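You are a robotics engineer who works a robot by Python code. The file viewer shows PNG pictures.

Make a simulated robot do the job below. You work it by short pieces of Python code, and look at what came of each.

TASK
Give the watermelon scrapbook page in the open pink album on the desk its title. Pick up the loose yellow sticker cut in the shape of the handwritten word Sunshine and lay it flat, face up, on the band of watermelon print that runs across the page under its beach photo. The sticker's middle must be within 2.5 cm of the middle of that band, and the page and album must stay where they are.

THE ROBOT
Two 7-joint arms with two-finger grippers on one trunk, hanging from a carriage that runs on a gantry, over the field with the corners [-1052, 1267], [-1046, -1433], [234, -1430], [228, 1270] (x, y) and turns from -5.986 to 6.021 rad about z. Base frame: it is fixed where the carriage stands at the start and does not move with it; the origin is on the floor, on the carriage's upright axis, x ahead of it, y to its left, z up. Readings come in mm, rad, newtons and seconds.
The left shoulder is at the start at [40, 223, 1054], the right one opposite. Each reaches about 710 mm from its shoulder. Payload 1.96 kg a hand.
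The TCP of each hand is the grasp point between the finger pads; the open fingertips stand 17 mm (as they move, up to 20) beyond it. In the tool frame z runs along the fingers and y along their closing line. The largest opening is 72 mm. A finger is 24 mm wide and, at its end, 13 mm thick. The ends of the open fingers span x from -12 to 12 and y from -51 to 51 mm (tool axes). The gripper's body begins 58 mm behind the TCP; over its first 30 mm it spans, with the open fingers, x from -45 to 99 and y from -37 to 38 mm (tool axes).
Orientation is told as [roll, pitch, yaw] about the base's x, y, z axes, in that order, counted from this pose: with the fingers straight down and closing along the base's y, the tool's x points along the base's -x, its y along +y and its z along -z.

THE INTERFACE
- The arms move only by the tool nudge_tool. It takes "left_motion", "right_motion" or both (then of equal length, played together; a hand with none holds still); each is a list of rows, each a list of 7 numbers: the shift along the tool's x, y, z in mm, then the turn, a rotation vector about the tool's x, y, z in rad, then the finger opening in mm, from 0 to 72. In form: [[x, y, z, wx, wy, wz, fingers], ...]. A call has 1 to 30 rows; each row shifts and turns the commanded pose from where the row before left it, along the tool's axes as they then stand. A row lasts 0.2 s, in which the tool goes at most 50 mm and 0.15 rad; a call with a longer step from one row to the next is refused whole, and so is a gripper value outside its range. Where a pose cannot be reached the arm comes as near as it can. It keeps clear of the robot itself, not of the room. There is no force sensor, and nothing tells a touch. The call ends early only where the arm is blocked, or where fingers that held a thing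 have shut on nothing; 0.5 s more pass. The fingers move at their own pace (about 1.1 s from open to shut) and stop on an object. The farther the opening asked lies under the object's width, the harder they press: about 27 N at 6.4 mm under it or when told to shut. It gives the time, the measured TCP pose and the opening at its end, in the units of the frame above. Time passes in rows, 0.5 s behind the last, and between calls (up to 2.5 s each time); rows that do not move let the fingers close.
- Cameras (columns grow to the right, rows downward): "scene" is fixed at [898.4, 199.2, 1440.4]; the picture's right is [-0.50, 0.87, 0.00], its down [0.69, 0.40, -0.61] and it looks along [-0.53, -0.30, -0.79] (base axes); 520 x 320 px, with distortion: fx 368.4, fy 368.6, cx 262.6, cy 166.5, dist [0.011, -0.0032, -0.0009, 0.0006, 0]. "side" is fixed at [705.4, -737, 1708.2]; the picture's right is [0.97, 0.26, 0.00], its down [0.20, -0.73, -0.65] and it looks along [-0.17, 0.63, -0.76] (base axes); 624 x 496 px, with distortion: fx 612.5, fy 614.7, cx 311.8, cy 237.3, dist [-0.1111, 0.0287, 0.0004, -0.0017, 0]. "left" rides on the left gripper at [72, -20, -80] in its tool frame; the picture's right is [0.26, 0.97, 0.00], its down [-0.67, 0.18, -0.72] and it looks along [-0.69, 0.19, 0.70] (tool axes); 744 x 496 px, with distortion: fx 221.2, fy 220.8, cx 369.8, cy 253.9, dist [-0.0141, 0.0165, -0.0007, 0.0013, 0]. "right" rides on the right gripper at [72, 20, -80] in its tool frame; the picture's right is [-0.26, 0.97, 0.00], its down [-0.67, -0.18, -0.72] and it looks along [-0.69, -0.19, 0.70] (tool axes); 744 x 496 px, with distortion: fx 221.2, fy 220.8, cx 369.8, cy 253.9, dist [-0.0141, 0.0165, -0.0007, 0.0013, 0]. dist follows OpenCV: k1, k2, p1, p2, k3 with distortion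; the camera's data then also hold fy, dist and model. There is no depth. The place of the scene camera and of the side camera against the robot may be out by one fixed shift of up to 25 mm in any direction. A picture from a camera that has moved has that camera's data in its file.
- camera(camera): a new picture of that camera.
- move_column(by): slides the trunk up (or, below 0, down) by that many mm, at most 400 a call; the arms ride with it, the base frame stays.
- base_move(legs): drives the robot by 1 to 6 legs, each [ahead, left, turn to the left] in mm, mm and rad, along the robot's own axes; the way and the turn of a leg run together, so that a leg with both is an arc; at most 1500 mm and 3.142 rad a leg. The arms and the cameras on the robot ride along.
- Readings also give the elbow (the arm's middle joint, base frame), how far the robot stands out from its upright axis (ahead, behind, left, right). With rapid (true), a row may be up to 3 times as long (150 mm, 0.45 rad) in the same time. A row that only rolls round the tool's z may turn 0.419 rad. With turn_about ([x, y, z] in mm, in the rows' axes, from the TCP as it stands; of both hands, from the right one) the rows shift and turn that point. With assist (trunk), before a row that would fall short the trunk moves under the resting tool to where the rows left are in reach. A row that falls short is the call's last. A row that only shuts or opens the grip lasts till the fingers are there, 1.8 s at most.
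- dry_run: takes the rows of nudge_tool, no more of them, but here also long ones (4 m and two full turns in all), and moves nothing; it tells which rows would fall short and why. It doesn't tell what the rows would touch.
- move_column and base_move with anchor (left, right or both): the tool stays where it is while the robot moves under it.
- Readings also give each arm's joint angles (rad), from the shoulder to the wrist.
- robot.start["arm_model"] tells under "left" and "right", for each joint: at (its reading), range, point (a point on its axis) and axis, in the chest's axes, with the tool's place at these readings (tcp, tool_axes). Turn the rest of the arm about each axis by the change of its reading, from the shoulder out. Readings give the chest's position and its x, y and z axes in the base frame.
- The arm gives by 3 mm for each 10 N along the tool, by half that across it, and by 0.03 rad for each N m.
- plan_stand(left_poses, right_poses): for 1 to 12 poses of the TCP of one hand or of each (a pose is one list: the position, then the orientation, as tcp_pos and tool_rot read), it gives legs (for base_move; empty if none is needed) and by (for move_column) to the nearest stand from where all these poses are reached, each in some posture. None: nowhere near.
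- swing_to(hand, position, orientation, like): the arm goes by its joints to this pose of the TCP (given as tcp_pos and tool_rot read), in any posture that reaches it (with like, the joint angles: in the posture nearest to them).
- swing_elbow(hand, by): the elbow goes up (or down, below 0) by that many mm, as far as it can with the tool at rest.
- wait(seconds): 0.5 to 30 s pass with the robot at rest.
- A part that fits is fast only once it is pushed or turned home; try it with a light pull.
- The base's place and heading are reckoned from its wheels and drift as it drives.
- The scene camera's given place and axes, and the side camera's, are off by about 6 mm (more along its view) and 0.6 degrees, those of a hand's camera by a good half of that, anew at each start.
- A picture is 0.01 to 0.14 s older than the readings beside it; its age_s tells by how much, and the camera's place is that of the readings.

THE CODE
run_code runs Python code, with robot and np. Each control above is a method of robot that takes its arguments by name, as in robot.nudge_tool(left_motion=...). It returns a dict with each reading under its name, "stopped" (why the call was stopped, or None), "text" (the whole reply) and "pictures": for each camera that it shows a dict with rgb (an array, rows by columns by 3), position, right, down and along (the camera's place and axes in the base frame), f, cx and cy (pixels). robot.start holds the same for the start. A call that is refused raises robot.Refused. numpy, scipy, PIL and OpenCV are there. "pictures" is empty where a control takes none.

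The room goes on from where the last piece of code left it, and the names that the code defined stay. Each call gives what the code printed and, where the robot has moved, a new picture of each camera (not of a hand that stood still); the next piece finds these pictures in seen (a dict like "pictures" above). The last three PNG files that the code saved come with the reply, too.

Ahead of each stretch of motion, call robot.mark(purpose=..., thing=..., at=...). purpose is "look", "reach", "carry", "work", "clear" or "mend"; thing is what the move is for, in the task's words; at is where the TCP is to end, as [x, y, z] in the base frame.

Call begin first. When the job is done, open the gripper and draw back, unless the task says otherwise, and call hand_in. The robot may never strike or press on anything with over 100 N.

Request:
begin()

```text
The code runs in /workdir/runs/start0.
time_s: 0.0
left_tcp_pos: [357.1, 88.4, 978.7]
left_tool_rot: [0.001, 0.0, 0.001]
left_grip_width: 72.0
left_joint angles: [2.735, 0.058, 0.634, 1.873, 0.469, -0.911, 0.197]
left_elbow: [164.4, 221.1, 1286.0]
right_tcp_pos: [411.5, -246.1, 1018.9]
right_tool_rot: [0.001, 0.0, -0.001]
right_grip_width: 72.1
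right_joint angles: [2.794, 0.049, -0.014, 1.682, 0.091, -1.108, -0.11]
right_elbow: [157.1, -236.5, 1289.7]
trunk travel left (down, up): [-457.0, 383.0]
robot x, y, heading: [0.1, -2.1, 0.0]
stands out: [457.0, 94.0, 287.0, 297.0]
chest position: [0.9, 0.7, 1054.5]
chest axes: [[1.0, 0.0, 0.0], [0.0, 1.0, 0.0], [0.0, 0.0, 1.0]]
at 0 s; pictures: scene, right, left, side
```

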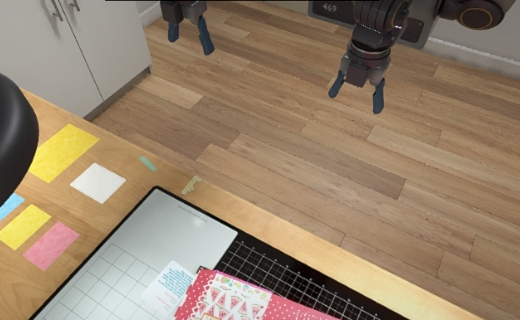

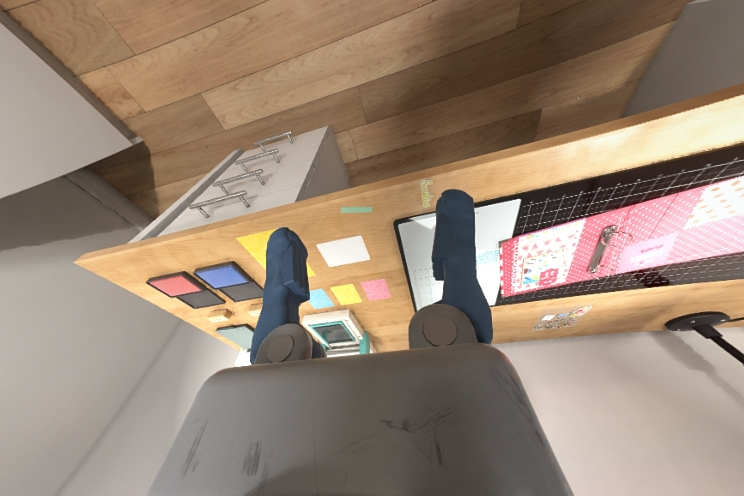

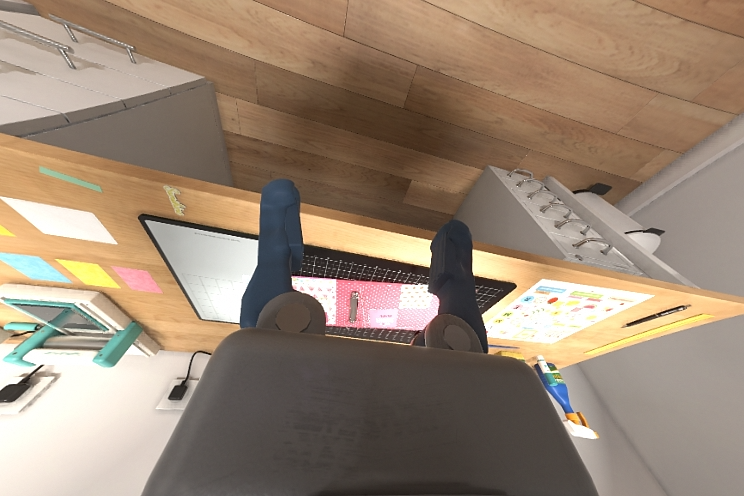

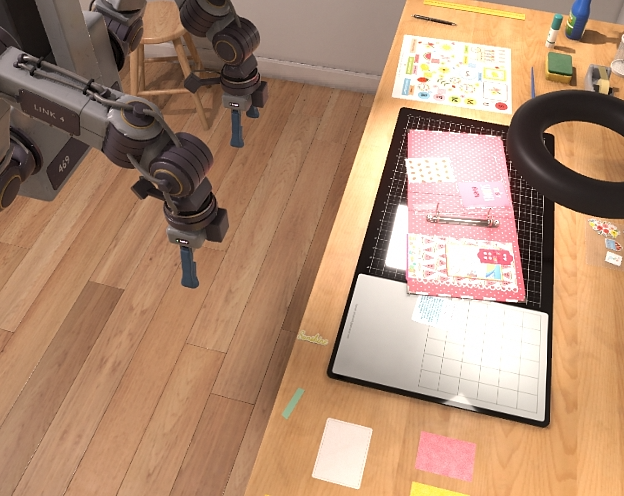

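```python
from PIL import Image
import cv2
S=robot.start
print(S.keys())
print(S['arm_model'])
P=S['pictures']
for k,v in P.items():
    print(k,{a:(b if a!='rgb' else b.shape) for a,b in v.items()})
def crop(p,box,s,name):
    im=Image.fromarray(p['rgb'] if isinstance(p,dict) else p).crop(box)
    im=im.resize((im.width*s,im.height*s),Image.LANCZOS); im.save(name)
crop(P['side'],(270,300,370,380),10,'a.png')
crop(P['side'],(390,210,540,330),8,'b.png')
crop(P['scene'],(130,140,290,320),6,'c.png')
```

```text
dict_keys(['stopped', 'text', 'time_s', 'left_tcp_pos', 'left_tool_rot', 'left_grip_width', 'left_joint angles', 'left_elbow', 'right_tcp_pos', 'right_tool_rot', 'right_grip_width', 'right_joint angles', 'right_elbow', 'trunk travel left (down, up)', 'robot x, y, heading', 'stands out', 'chest position', 'chest axes', 'pictures', 'arm_model'])
{'left': {'at': [2.73458, 0.05812, 0.63303, 1.87239, 0.46932, -0.91089, 0.1967], 'range': [[-1.15192, 2.96706], [-0.40143, 2.56563], [-2.56563, 2.56563], [0.03491, 2.51327], [-1.46608, 1.46608], [-2.00713, 2.00713], [-3.00197, 3.00197]], 'point': [[40.0, 157.9, 0.0], [40.0, 222.7, 0.0], [70.9, 227.2, 71.7], [163.9, 221.4, 230.9], [303.5, 99.6, 141.3], [357.3, 88.8, 98.7], [357.3, 88.8, 43.7]], 'axis': [[0.0, -1.0, 0.0], [-0.9183, 0.0, 0.3959], [-0.3952, -0.0582, -0.9167], [0.5247, 0.8049, -0.2773], [0.6013, -0.1199, 0.7899], [-0.1954, -0.9807, -0.0001], [0.0001, -0.0001, 1.0]], 'slides': [False, False, False, False, False, False, False], 'tcp': [357.3, 88.9, -74.3], 'tool_axes': [[-1.0, 0.0, 0.0001], [0.0, 1.0, 0.0001], [-0.0001, 0.0001, -1.0]]}, 'right': {'at': [2.79357, 0.048, -0.01396, 1.68232, 0.09076, -1.10863, -0.11083], 'range': [[-1.15192, 2.96706], [-0.40143, 2.56563], [-2.56563, 2.56563], [0.03491, 2.51327], [-1.46608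, 1.46608], [-2.00713, 2.00713], [-3.00197, 3.00197]], 'point': [[40.0, -157.9, 0.0], [40.0, -222.7, 0.0], [66.6, -226.4, 73.4], [154.9, -235.6, 235.2], [349.9, -238.7, 169.5], [411.7, -245.5, 138.5], [411.7, -245.5, 83.5]], 'axis': [[0.0, -1.0, 0.0], [0.94, 0.0, -0.3411], [0.3407, -0.048, 0.939], [0.0295, 0.9988, 0.0403], [-0.4432, 0.0492, -0.8951], [-0.1106, -0.9939, 0.0001], [0.0, -0.0001, -1.0]], 'slides': [False, False, False, False, False, False, False], 'tcp': [411.7, -245.6, -34.5], 'tool_axes': [[-1.0, 0.0, 0.0], [0.0, 1.0, -0.0001], [0.0, -0.0001, -1.0]]}}
scene {'position': array([ 898.4,  199.2, 1440.4]), 'right': array([-0.4993,  0.8664,  0.    ]), 'down': array([ 0.6872,  0.3961, -0.609 ]), 'along': array([-0.5276, -0.3041, -0.7932]), 'f': 368.4, 'cx': 262.6, 'cy': 166.5, 'fy': 368.6, 'dist': array([ 0.011 , -0.0032, -0.0009,  0.0006,  0.    ]), 'model': 'radial', 'age_s': 0.022, 'rgb': (320, 520, 3)}
right {'position': array([ 338.7, -227.2, 1101. ]), 'right': array([0.2625, 0.965 , 0.0013]), 'down': array([ 0.6736, -0.1843,  0.7157]), 'along': array([ 0.6909, -0.187 , -0.6983]), 'f': 221.2, 'cx': 369.8, 'cy': 253.9, 'fy': 220.8, 'dist': array([-0.0141,  0.0165, -0.0007,  0.0013,  0.    ]), 'model': 'radial', 'age_s': 0.037, 'rgb': (496, 744, 3)}
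left {'position': array([ 286.2,   69.2, 1060.2]), 'right': array([-2.602e-01,  9.656e-01,  3.000e-04]), 'down': array([0.6748, 0.1816, 0.7153]), 'along': array([ 0.6906,  0.1863, -0.6988]), 'f': 221.2, 'cx': 369.8, 'cy': 253.9, 'fy': 220.8, 'dist': array([-0.0141,  0.0165, -0.0007,  0.0013,  0.    ]), 'model': 'radial', 'age_s': 0.042, 'rgb': (496, 744, 3)}
side {'position': array([ 705.4, -737. , 1708.2]), 'right': array([0.9658, 0.2592, 0.    ]), 'down': array([ 0.1972, -0.7349, -0.6489]), 'along': array([-0.1682,  0.6268, -0.7608]), 'f': 612.5, 'cx': 311.8, 'cy': 237.3, 'fy': 614.7, 'dist': array([-0.1111,  0.0287,  0.0004, -0.0017,  0.    ]), 'model': 'radial', 'age_s': 0.018, 'rgb': (496, 624, 3)}
at 0 s; pictures: a.png, b.png, c.png
```

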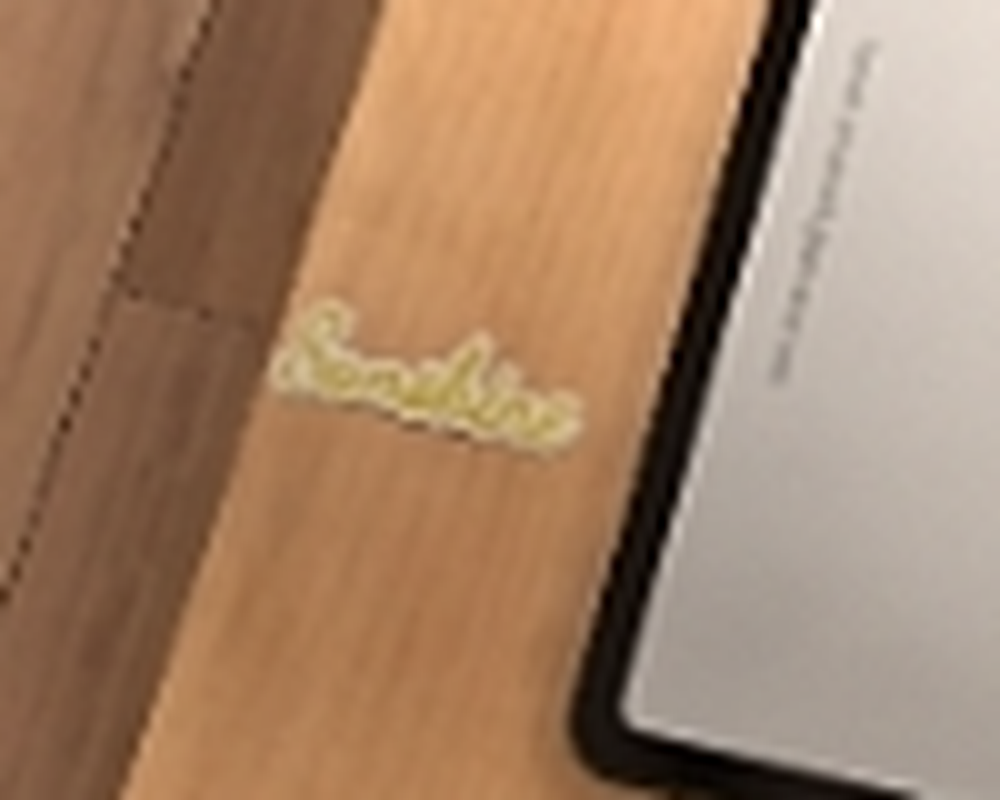

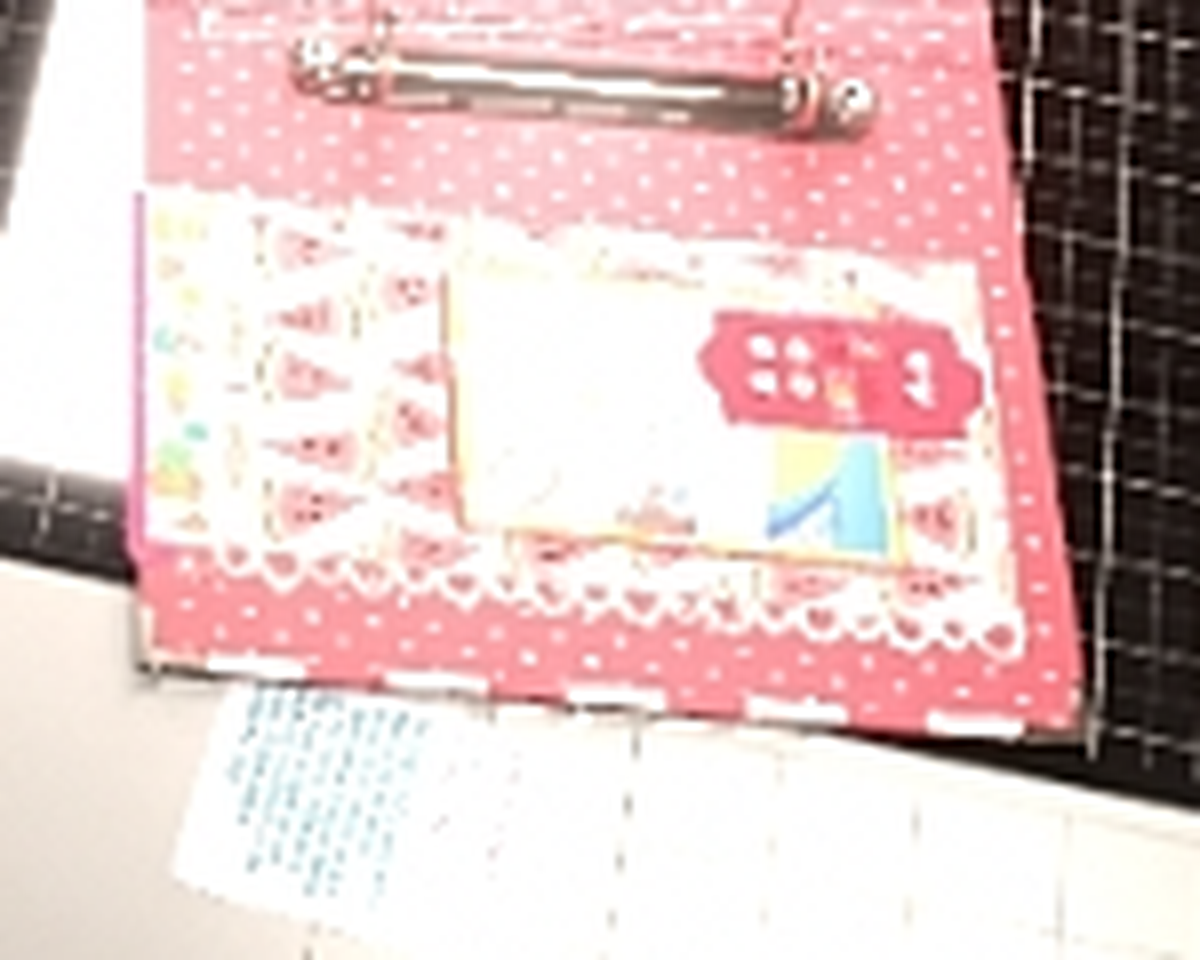

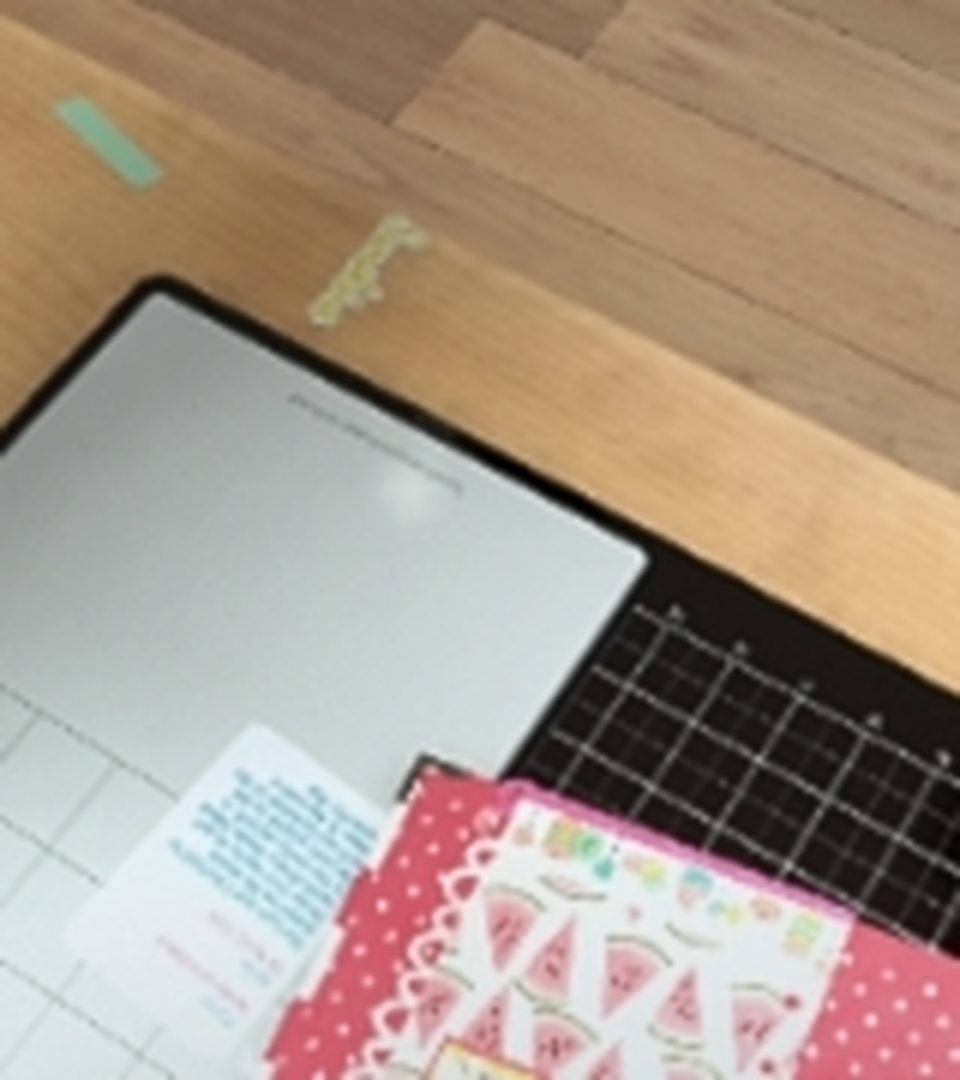

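```python
crop(P['right'],(400,160,460,220),14,'a.png')
crop(P['right'],(485,205,605,305),9,'b.png')
crop(P['left'],(135,165,215,235),12,'c.png')
```

```text
at 0 s; pictures: a.png, b.png, c.png
```

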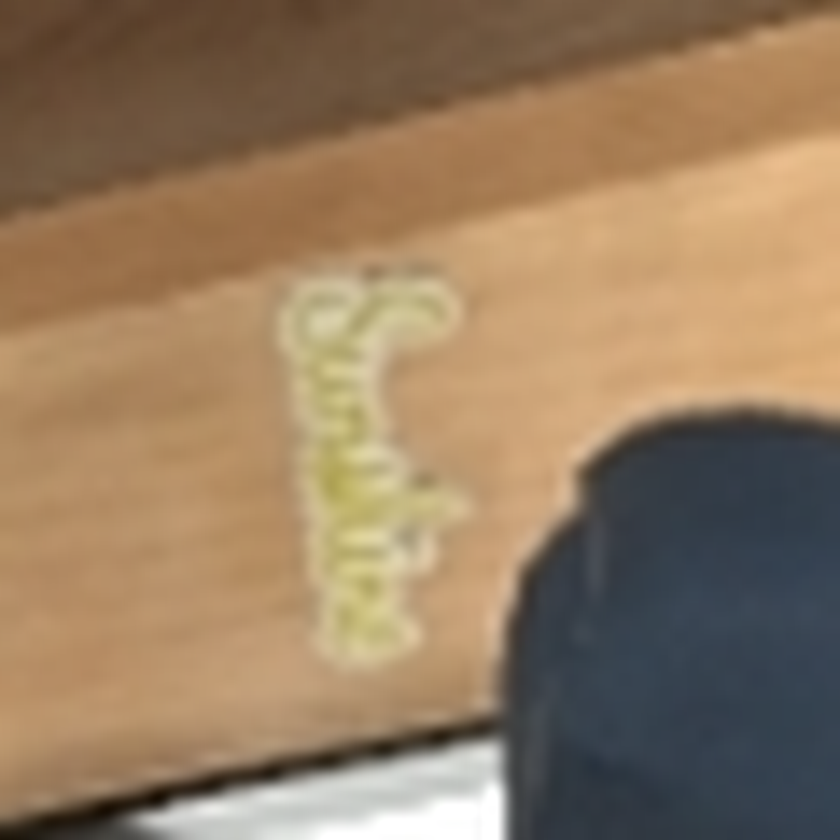

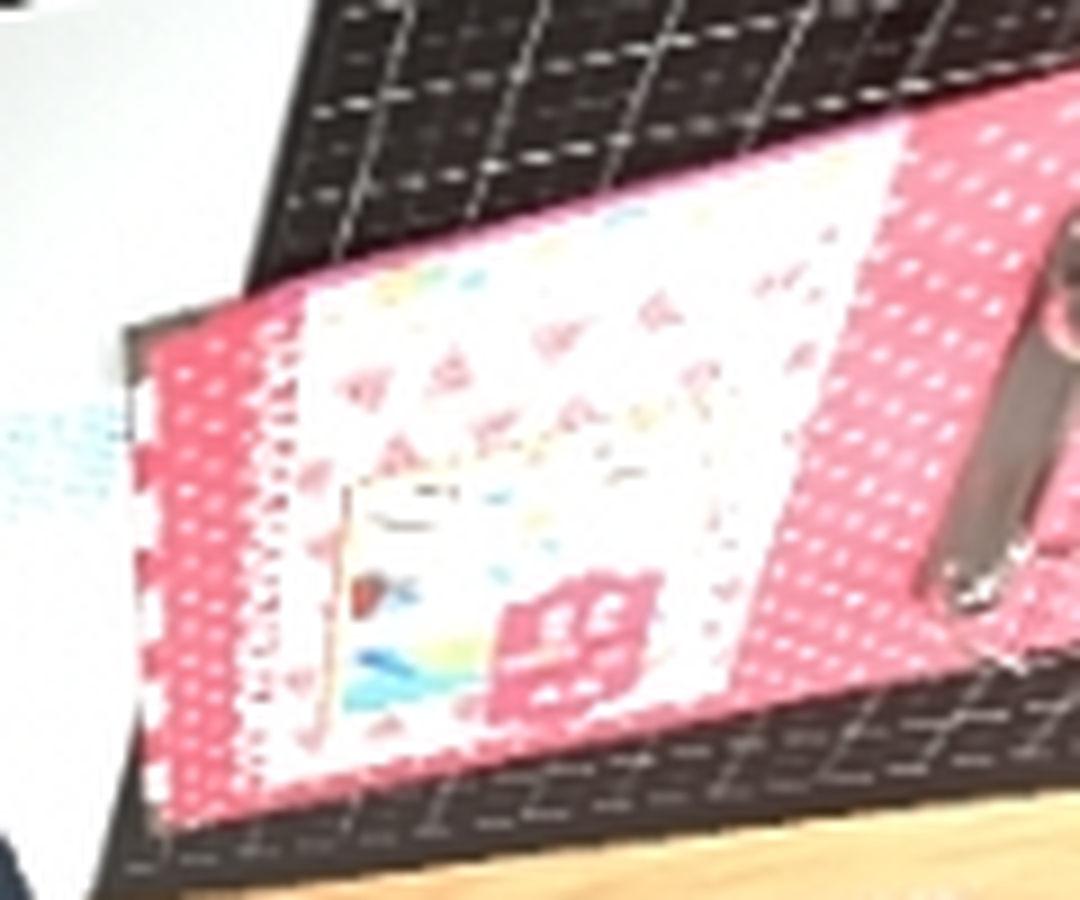

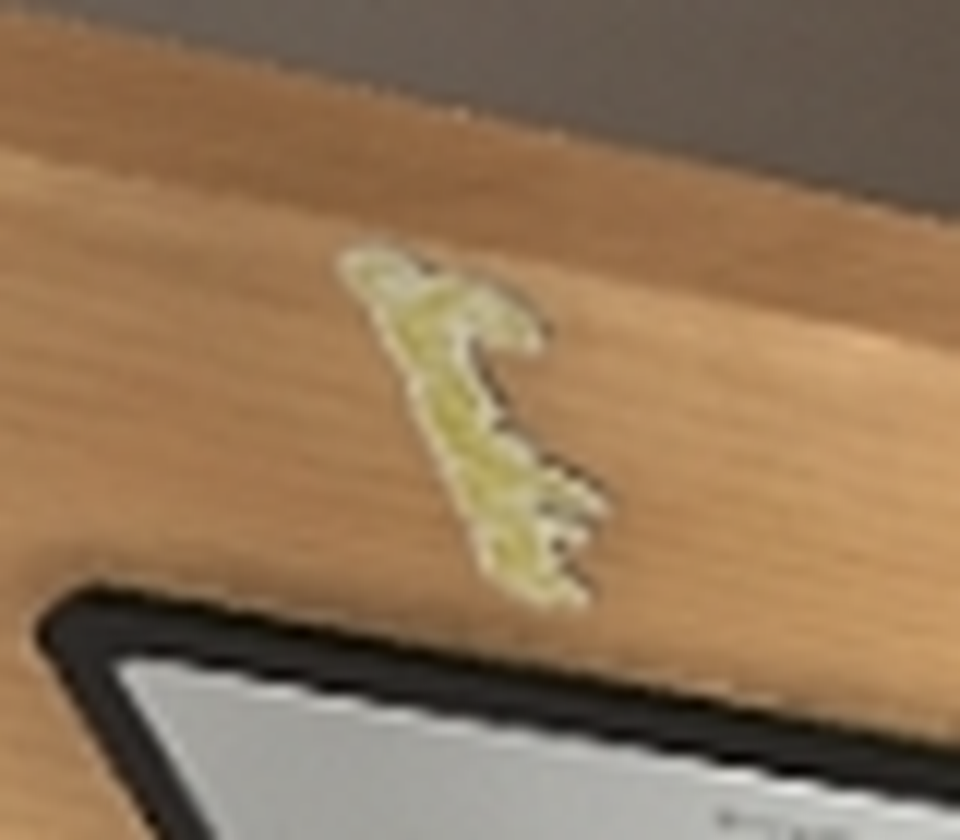

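```python
def Kd(p):
    return np.array([[p['f'],0,p['cx']],[0,p.get('fy',p['f']),p['cy']],[0,0,1.]]), np.array(p.get('dist',np.zeros(5)),float)
def Rm(p):
    R=np.stack([p['right'],p['down'],p['along']],1).astype(float)
    u,s,vt=np.linalg.svd(R); return u@vt
def ray(p,uv):
    K,d=Kd(p)
    n=cv2.undistortPointsIter(np.array([[uv]],float),K,d,None,None,(3,100,1e-9)).ravel()
    v=Rm(p)@np.array([n[0],n[1],1]); return np.array(p['position'],float),v/np.linalg.norm(v)
def proj(p,X):
    K,d=Kd(p); X=np.atleast_2d(np.array(X,float))
    Xc=(X-p['position'])@Rm(p)
    return cv2.projectPoints(Xc,np.zeros(3),np.zeros(3),K,d)[0].reshape(-1,2)
def onz(p,uv,z):
    o,v=ray(p,uv); return o+v*(z-o[2])/v[2]
def tri(obs):
    A=np.zeros((3,3));b=np.zeros(3)
    for p,uv in obs:
        o,v=ray(p,uv);M=np.eye(3)-np.outer(v,v);A+=M;b+=M@o
    X=np.linalg.solve(A,b)
    return X.round(1),[round(float(np.linalg.norm(np.cross(X-ray(p,uv)[0],ray(p,uv)[1]))),1) for p,uv in obs]
def c(box,s,u,v): return (box[0]+u/s-0.5,box[1]+v/s-0.5)
sA=lambda u,v:(P['side'],c((270,300),10,u,v)); sB=lambda u,v:(P['side'],c((390,210),8,u,v)); sc=lambda u,v:(P['scene'],c((130,140),6,u,v))
rA=lambda u,v:(P['right'],c((400,160),14,u,v)); rB=lambda u,v:(P['right'],c((485,205),9,u,v)); lA=lambda u,v:(P['left'],c((135,165),12,u,v))
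pts={'Stop':[sA(325,315),sc(415,238),rA(435,305),lA(525,330)],
'Sbot':[sA(290,375),sc(396,223),rA(305,305),lA(360,265)],
'e':[sA(555,430),sc(325,315),rA(365,640),lA(535,585)],
'h':[sA(480,340),sc(378,296),rA(455,505),lA(600,505)],
'matc':[sA(620,720),sc(155,292),(P['right'],(398.5,223.5)),lA(115,662)]}
for k,o in pts.items():
    print(k,'fixed',tri(o[:2]),'hands',tri(o[2:]),'all',tri(o))
pp={'pageBL':[sB(140,190),sc(858,912),rB(912,112)],'pageBR':[sB(130,555),sc(510,783),rB(290,280)],'albumcorner':[sB(140,672),sc(420,755),rB(125,328)],'photo':[sB(462,530),sc(443,1042),rB(347,487)]}
for k,o in pp.items():
    print(k,'fixed',tri(o[:2]),'all',tri(o))
```

```text
Stop fixed (array([ 540.1, -172.6,  752.9]), [5.4, 5.4]) hands (array([ 541.1, -175.3,  748.1]), [2.0, 2.0]) all (array([ 539.4, -173.7,  751.2]), [6.0, 5.2, 2.5, 2.6])
Sbot fixed (array([ 536.8, -184.7,  750.1]), [5.3, 5.3]) hands (array([ 535.4, -190.9,  749.8]), [2.5, 2.5]) all (array([ 535.8, -187.9,  750.2]), [6.1, 6.1, 3.1, 4.2])
e fixed (array([ 585.1, -182.6,  749.6]), [4.5, 4.5]) hands (array([ 586.6, -187.9,  748.3]), [2.4, 2.4]) all (array([ 585. , -185.2,  750.2]), [5.3, 4.8, 3.6, 3.0])
h fixed (array([ 568.4, -169.5,  751.6]), [5.3, 5.3]) hands (array([ 569.4, -174.9,  747.9]), [2.4, 2.4]) all (array([ 567.7, -172. ,  750.7]), [6.3, 5.3, 3.6, 3.2])
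matc fixed (array([ 611.5, -239.7,  756.9]), [4.9, 4.9]) hands (array([ 610.4, -243.4,  755.1]), [2.2, 2.2]) all (array([ 610.5, -241.6,  755.9]), [5.2, 5.3, 2.1, 3.2])
pageBL fixed (array([685.6, 100.7, 763. ]), [4.0, 4.0]) all (array([685.8,  99.9, 761.8]), [4.8, 3.4, 2.1])
pageBR fixed (array([703.5, -14.8, 763. ]), [5.5, 5.5]) all (array([703.2, -15.2, 761.4]), [5.7, 5.5, 1.2])
albumcorner fixed (array([710.6, -46. , 760.8]), [4.6, 4.6]) all (array([710.5, -47.2, 759.7]), [5.2, 4.2, 2.1])
photo fixed (array([779.9,  13.3, 763.9]), [4.8, 4.8]) all (array([780. ,  12.3, 762.6]), [5.5, 4.5, 2.0])
at 0 s; pictures: none, as the robot has not moved
```

```python
def rect(p,x0,x1,y0,y1,z,s):
    # picture: up = +x, right = -y
    xs=np.arange(x1,x0,-1/s); ys=np.arange(y1,y0,-1/s)
    X,Y=np.meshgrid(xs,ys,indexing='ij')
    uv=proj(p,np.stack([X.ravel(),Y.ravel(),np.full(X.size,z)],1)).reshape(X.shape+(2,)).astype(np.float32)
    return cv2.remap(p['rgb'],uv[...,0],uv[...,1],cv2.INTER_CUBIC)
def grid(im,x0,x1,y0,y1,s,st=20):
    im=im.copy()
    for x in np.arange(np.ceil(x0/st)*st,x1,st):
        r=int((x1-x)*s); cv2.line(im,(0,r),(12,r),(0,0,255),1); cv2.putText(im,str(int(x)),(14,r+4),0,0.4,(0,0,255),1)
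        for y in np.arange(np.ceil(y0/st)*st,y1,st):
            cv2.circle(im,(int((y1-y)*s),r),1,(0,0,255),-1)
    for y in np.arange(np.ceil(y0/st)*st,y1,st):
        cc=int((y1-y)*s); cv2.line(im,(cc,0),(cc,12),(0,0,255),1); cv2.putText(im,str(int(y)),(cc-12,24),0,0.4,(0,0,255),1)
    return im
B=(660,930,-60,150)
Image.fromarray(np.hstack([grid(rect(P[k],*B,762,2.5),*B,2.5) for k in('side','scene','right')])).save('a.png')
crop(P['side'],(464,60,624,260),5,'b.png')
crop(P['scene'],(0,50,120,230),5,'c.png')
for z in (1100,1150,1200,1250,1300):
    print(z,onz(P['side'],(507,135),z).round(),onz(P['side'],(585,155),z).round(),onz(P['side'],(565,91),z).round(),'|',onz(P['scene'],(39,135),z).round(),onz(P['scene'],(0,72),z).round(),onz(P['scene'],(0,205),z).round())
```

```text
1100 [ 809.   43. 1100.] [ 929.   30. 1100.] [ 902.  189. 1100.] | [ 768. -197. 1100.] [ 713. -345. 1100.] [ 858. -150. 1100.]
1150 [ 801.  -21. 1150.] [ 911.  -33. 1150.] [ 885.  113. 1150.] | [ 787. -138. 1150.] [ 740. -265. 1150.] [ 864.  -98. 1150.]
1200 [ 792.  -85. 1200.] [ 892.  -96. 1200.] [ 869.   37. 1200.] | [ 806.  -80. 1200.] [ 767. -185. 1200.] [ 870.  -47. 1200.]
1250 [ 784. -149. 1250.] [ 874. -159. 1250.] [ 853.  -39. 1250.] | [ 826.  -22. 1250.] [ 795. -105. 1250.] [ 876.    4. 1250.]
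1300 [ 775. -214. 1300.] [ 856. -222. 1300.] [ 837. -115. 1300.] | [ 845.   36. 1300.] [ 822.  -25. 1300.] [ 882.   55. 1300.]
at 0 s; pictures: a.png, b.png, c.png
```

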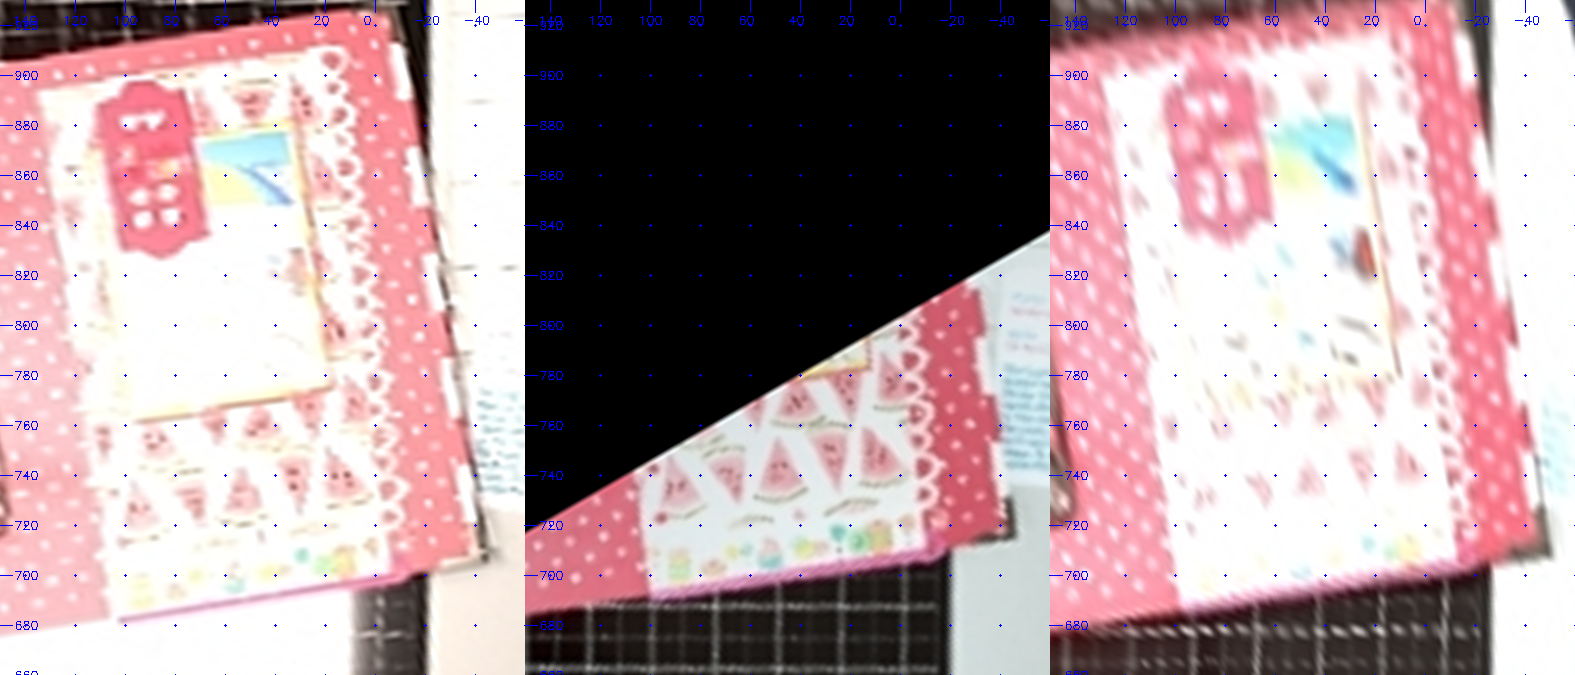

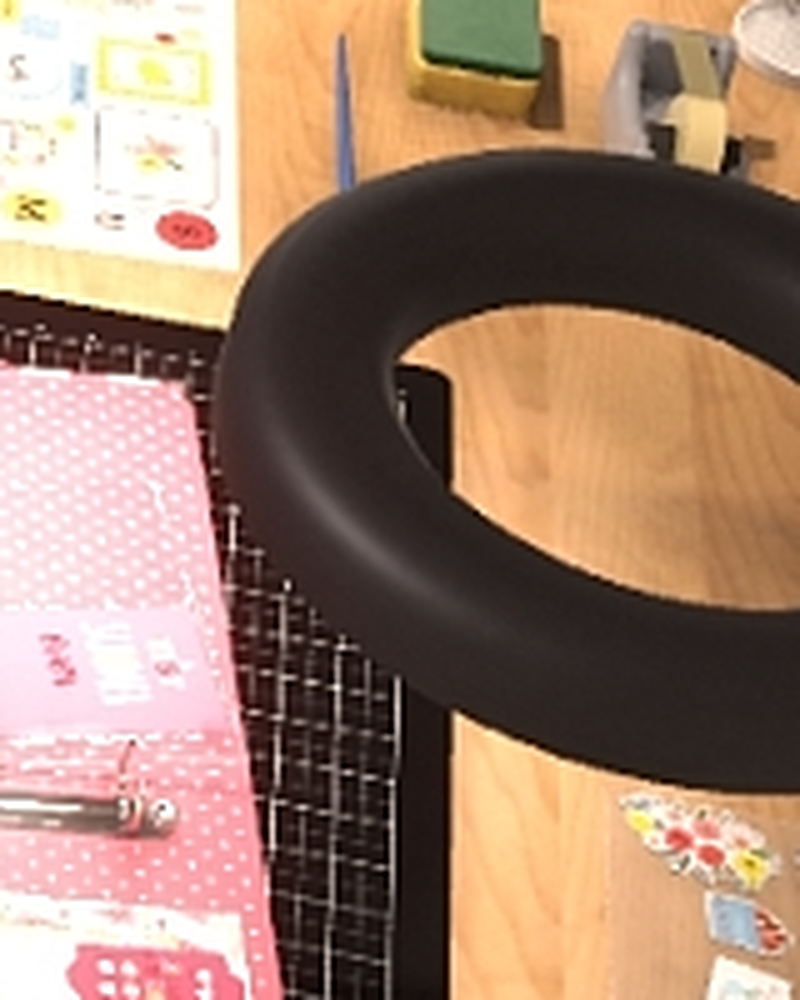

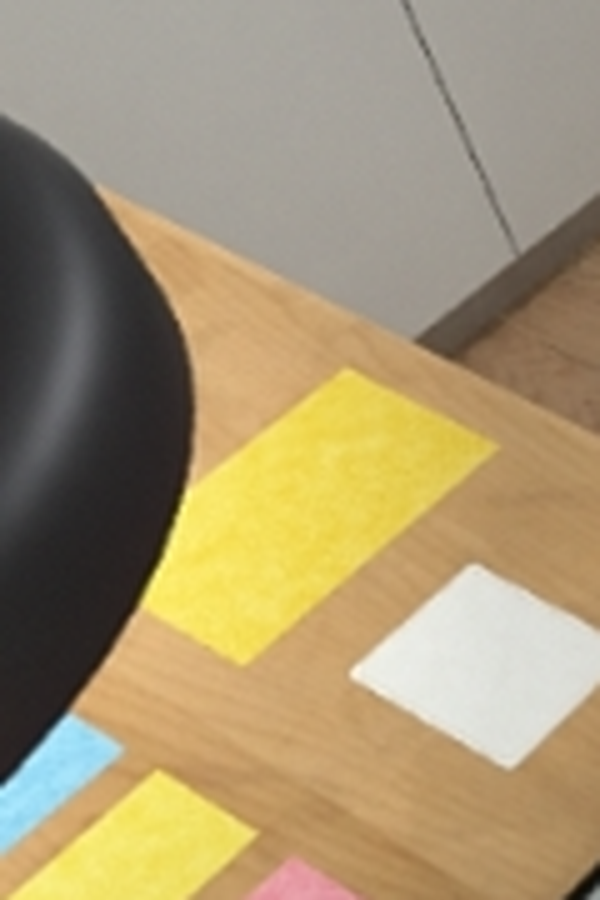

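```python
r=robot.plan_stand(right_poses=[[561,-183,768,0,0,0],[561,-183,850,0,0,0],[742,48,780,0,0,-1.42],[742,48,880,0,0,-1.42]])
print(r['text'])
crop(P['side'],(160,200,230,300),10,'a.png')
crop(P['scene'],(315,50,400,125),10,'b.png')
crop(P['right'],(230,170,520,380),4,'c.png')
```

```text
legs: [[227.2, 224.6, 0.0], [0.0, 0.0, 0.262]]
by: 0.0
at 0 s; pictures: scene, side, a.png, b.png, c.png
```

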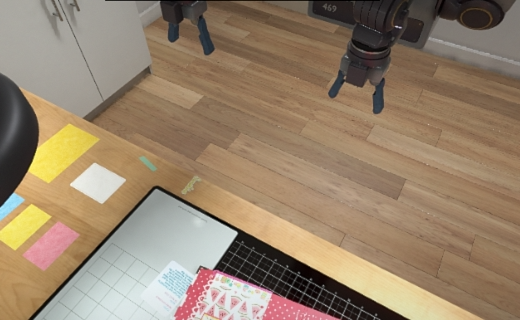

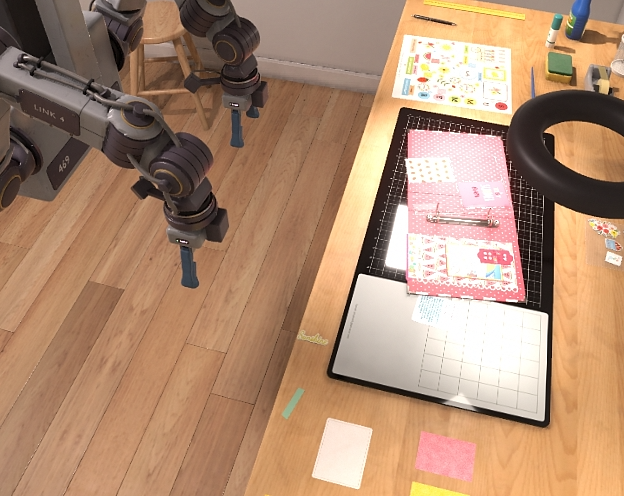

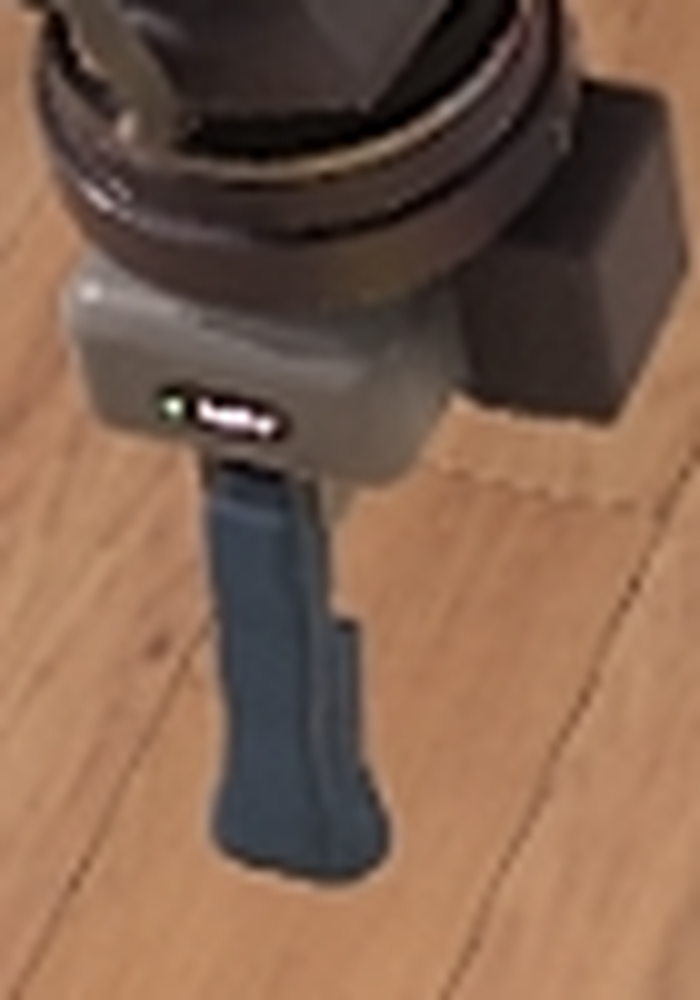

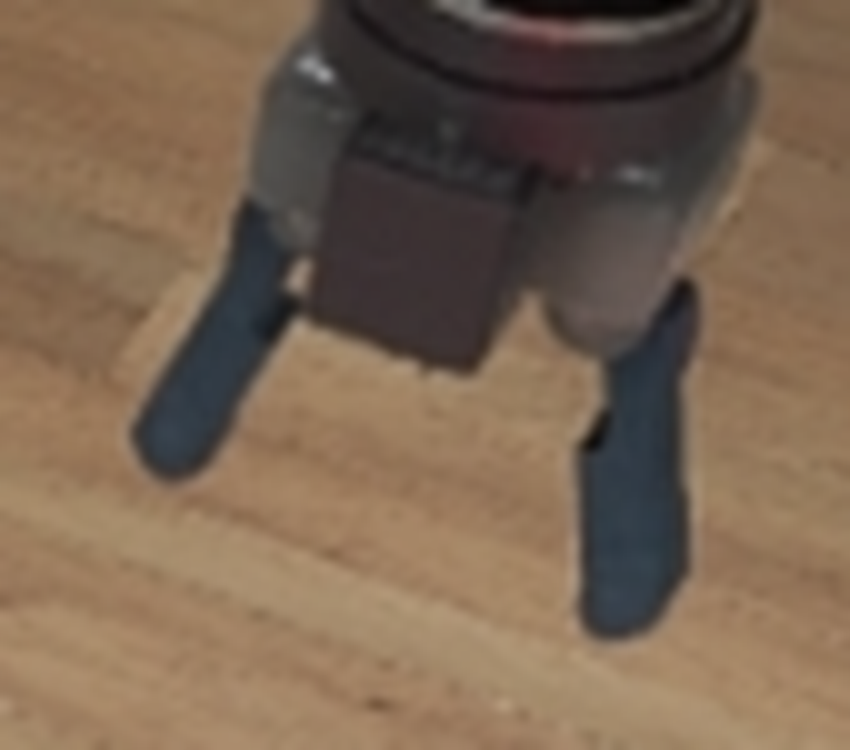

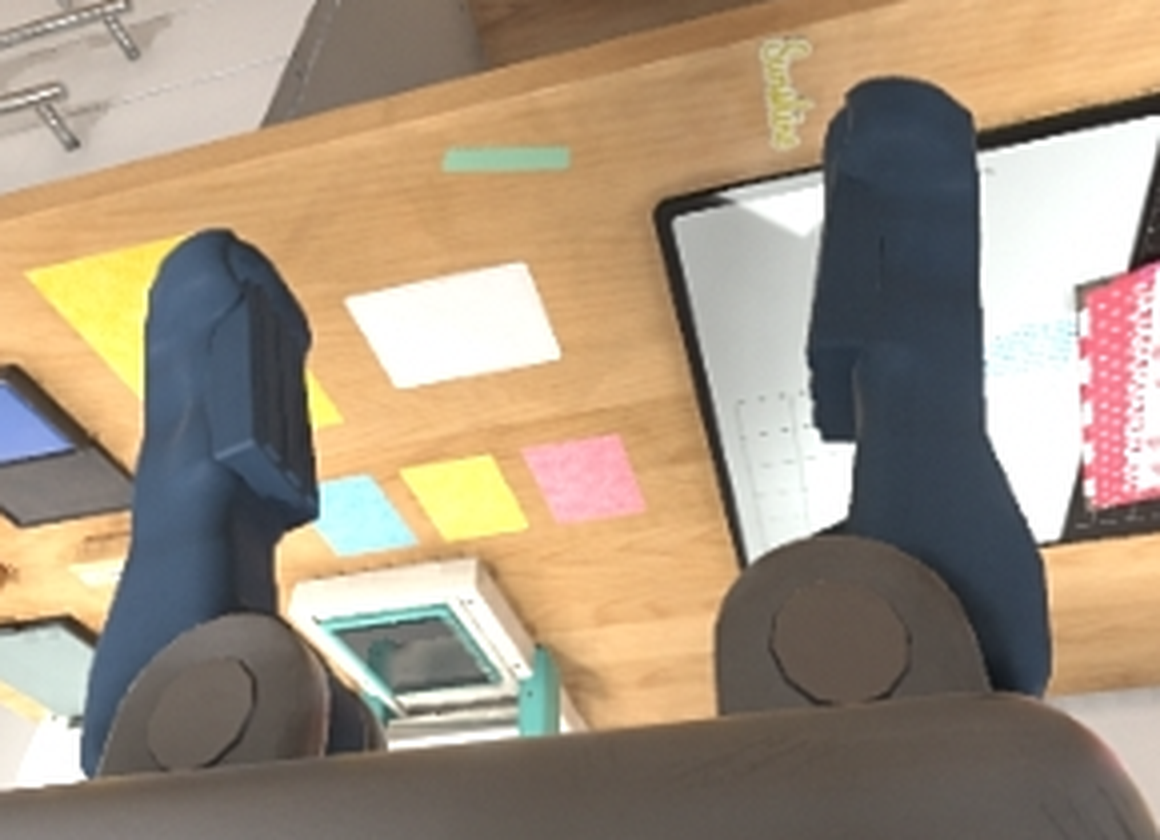

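```python
from scipy.spatial.transform import Rotation as Ro
R0=np.diag([-1.,1,-1])
def Rt(rpy): return Ro.from_euler('xyz',rpy).as_matrix()@R0
def show(r):
    print({k:r[k] for k in ('stopped','time_s','right_tcp_pos','right_tool_rot','right_grip_width','right_joint angles','right_elbow','chest position','robot x, y, heading') if k in r})
robot.mark(purpose='reach',thing='yellow Sunshine sticker',at=[561,-183,769])
r=robot.base_move(legs=[[150,63,0]]); show(r); print(r['pictures'].keys())
last=r
```

```text
{'stopped': None, 'time_s': 1.7, 'right_tcp_pos': [561.4, -183.0, 1019.8], 'right_tool_rot': [0.001, 0.0, -0.001], 'right_grip_width': 72.1, 'right_joint angles': [2.794, 0.047, -0.014, 1.682, 0.091, -1.108, -0.11], 'right_elbow': [303.4, -168.7, 1286.2], 'chest position': [149.1, 61.8, 1053.4], 'robot x, y, heading': [147.3, 58.8, 0.004]}
dict_keys([])
at 2 s; pictures: scene, right, left, side
```

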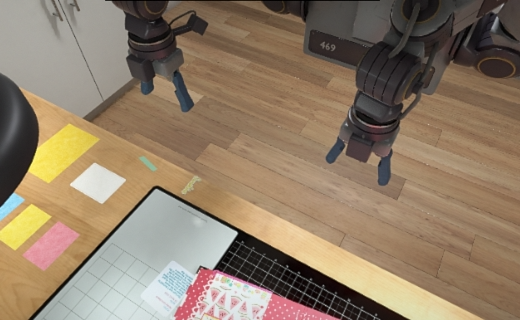

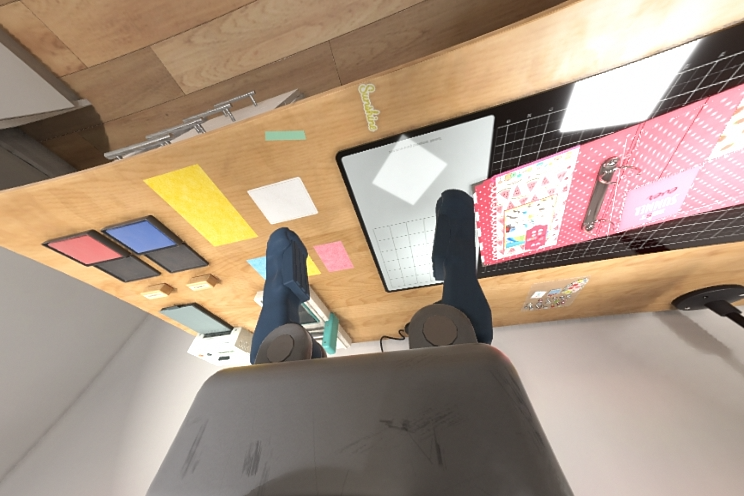

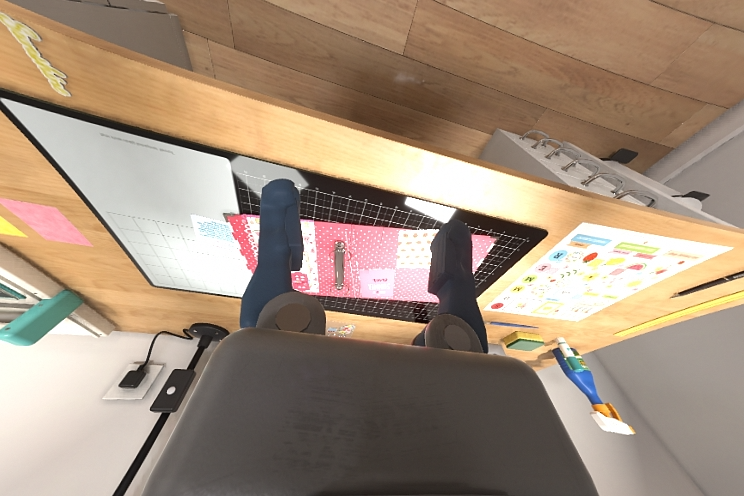

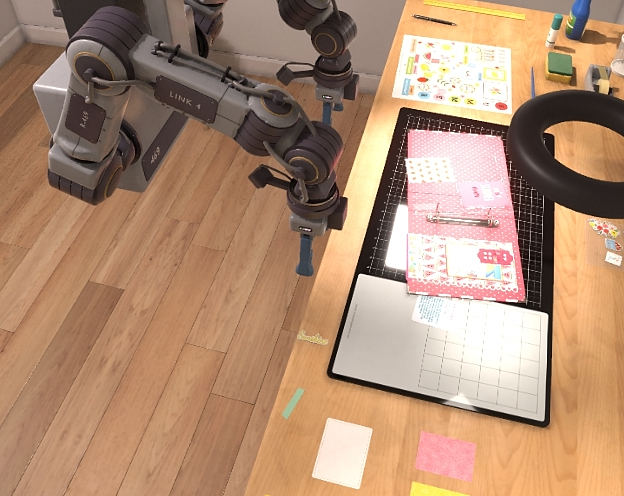

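```python
V1=dict(seen)
cmd={'p':np.array(last['right_tcp_pos'],float),'R':Rt([0,0,0]),'g':72.}
def rows_to(wps,commit=True):
    # wps: list of (pos, rpy, grip, mm per row)
    p,R,g=cmd['p'].copy(),cmd['R'].copy(),cmd['g']; rows=[]
    for pos,rpy,gr,st in wps:
        pos=np.array(pos,float); R1=Rt(rpy) if np.ndim(rpy)==1 else rpy
        w=Ro.from_matrix(R.T@R1).as_rotvec()
        n=max(1,int(np.ceil(np.linalg.norm(pos-p)/st)),int(np.ceil(np.linalg.norm(w)/0.14)))
        d=(pos-p)/n
        for i in range(n):
            rows.append([*map(float,R.T@d),*map(float,w/n),float(gr)])
            R=R@Ro.from_rotvec(w/n).as_matrix()
        p=pos;g=gr
    if commit: cmd.update(p=p,R=R,g=g)
    return rows
def go(wps):
    global last
    old=dict(cmd)
    try: last=robot.nudge_tool(right_motion=rows_to(wps))
    except robot.Refused as e:
        cmd.update(old); raise
    show(last); print('cmd',cmd['p'],'err',(np.array(last['right_tcp_pos'])-cmd['p']).round(1)); return last
go([([561,-183,870],[0,0,0],36,40),([561,-183,830],[0,0,0],36,20)])
V2=robot.camera(camera='right')['pictures']['right']
print({a:b for a,b in V2.items() if a!='rgb'})
B=(520,610,-220,-150)
Image.fromarray(np.hstack([grid(rect(p,*B,750,8),*B,8,10) for p in(P['right'],V1['right'],V2)])).save('a.png')
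```

```text
{'stopped': None, 'time_s': 3.4, 'right_tcp_pos': [560.4, -182.8, 829.8], 'right_tool_rot': [0.001, 0.0, -0.001], 'right_grip_width': 36.0, 'right_joint angles': [2.365, 0.08, -0.002, 1.803, 0.066, -0.56, -0.091], 'right_elbow': [389.1, -179.3, 1219.9], 'chest position': [149.3, 62.0, 1053.4], 'robot x, y, heading': [147.7, 59.0, 0.004]}
cmd [ 561. -183.  830.] err [-0.6  0.2 -0.2]
{'position': array([ 487. , -163.7,  911.3]), 'right': array([0.2612, 0.9653, 0.0013]), 'down': array([ 0.6737, -0.1832,  0.7159]), 'along': array([ 0.6914, -0.1861, -0.6982]), 'f': 221.2, 'cx': 369.8, 'cy': 253.9, 'fy': 220.8, 'dist': array([-0.0141,  0.0165, -0.0007,  0.0013,  0.    ]), 'model': 'radial', 'age_s': 0.038}
at 3 s; pictures: scene, right, side, a.png
```

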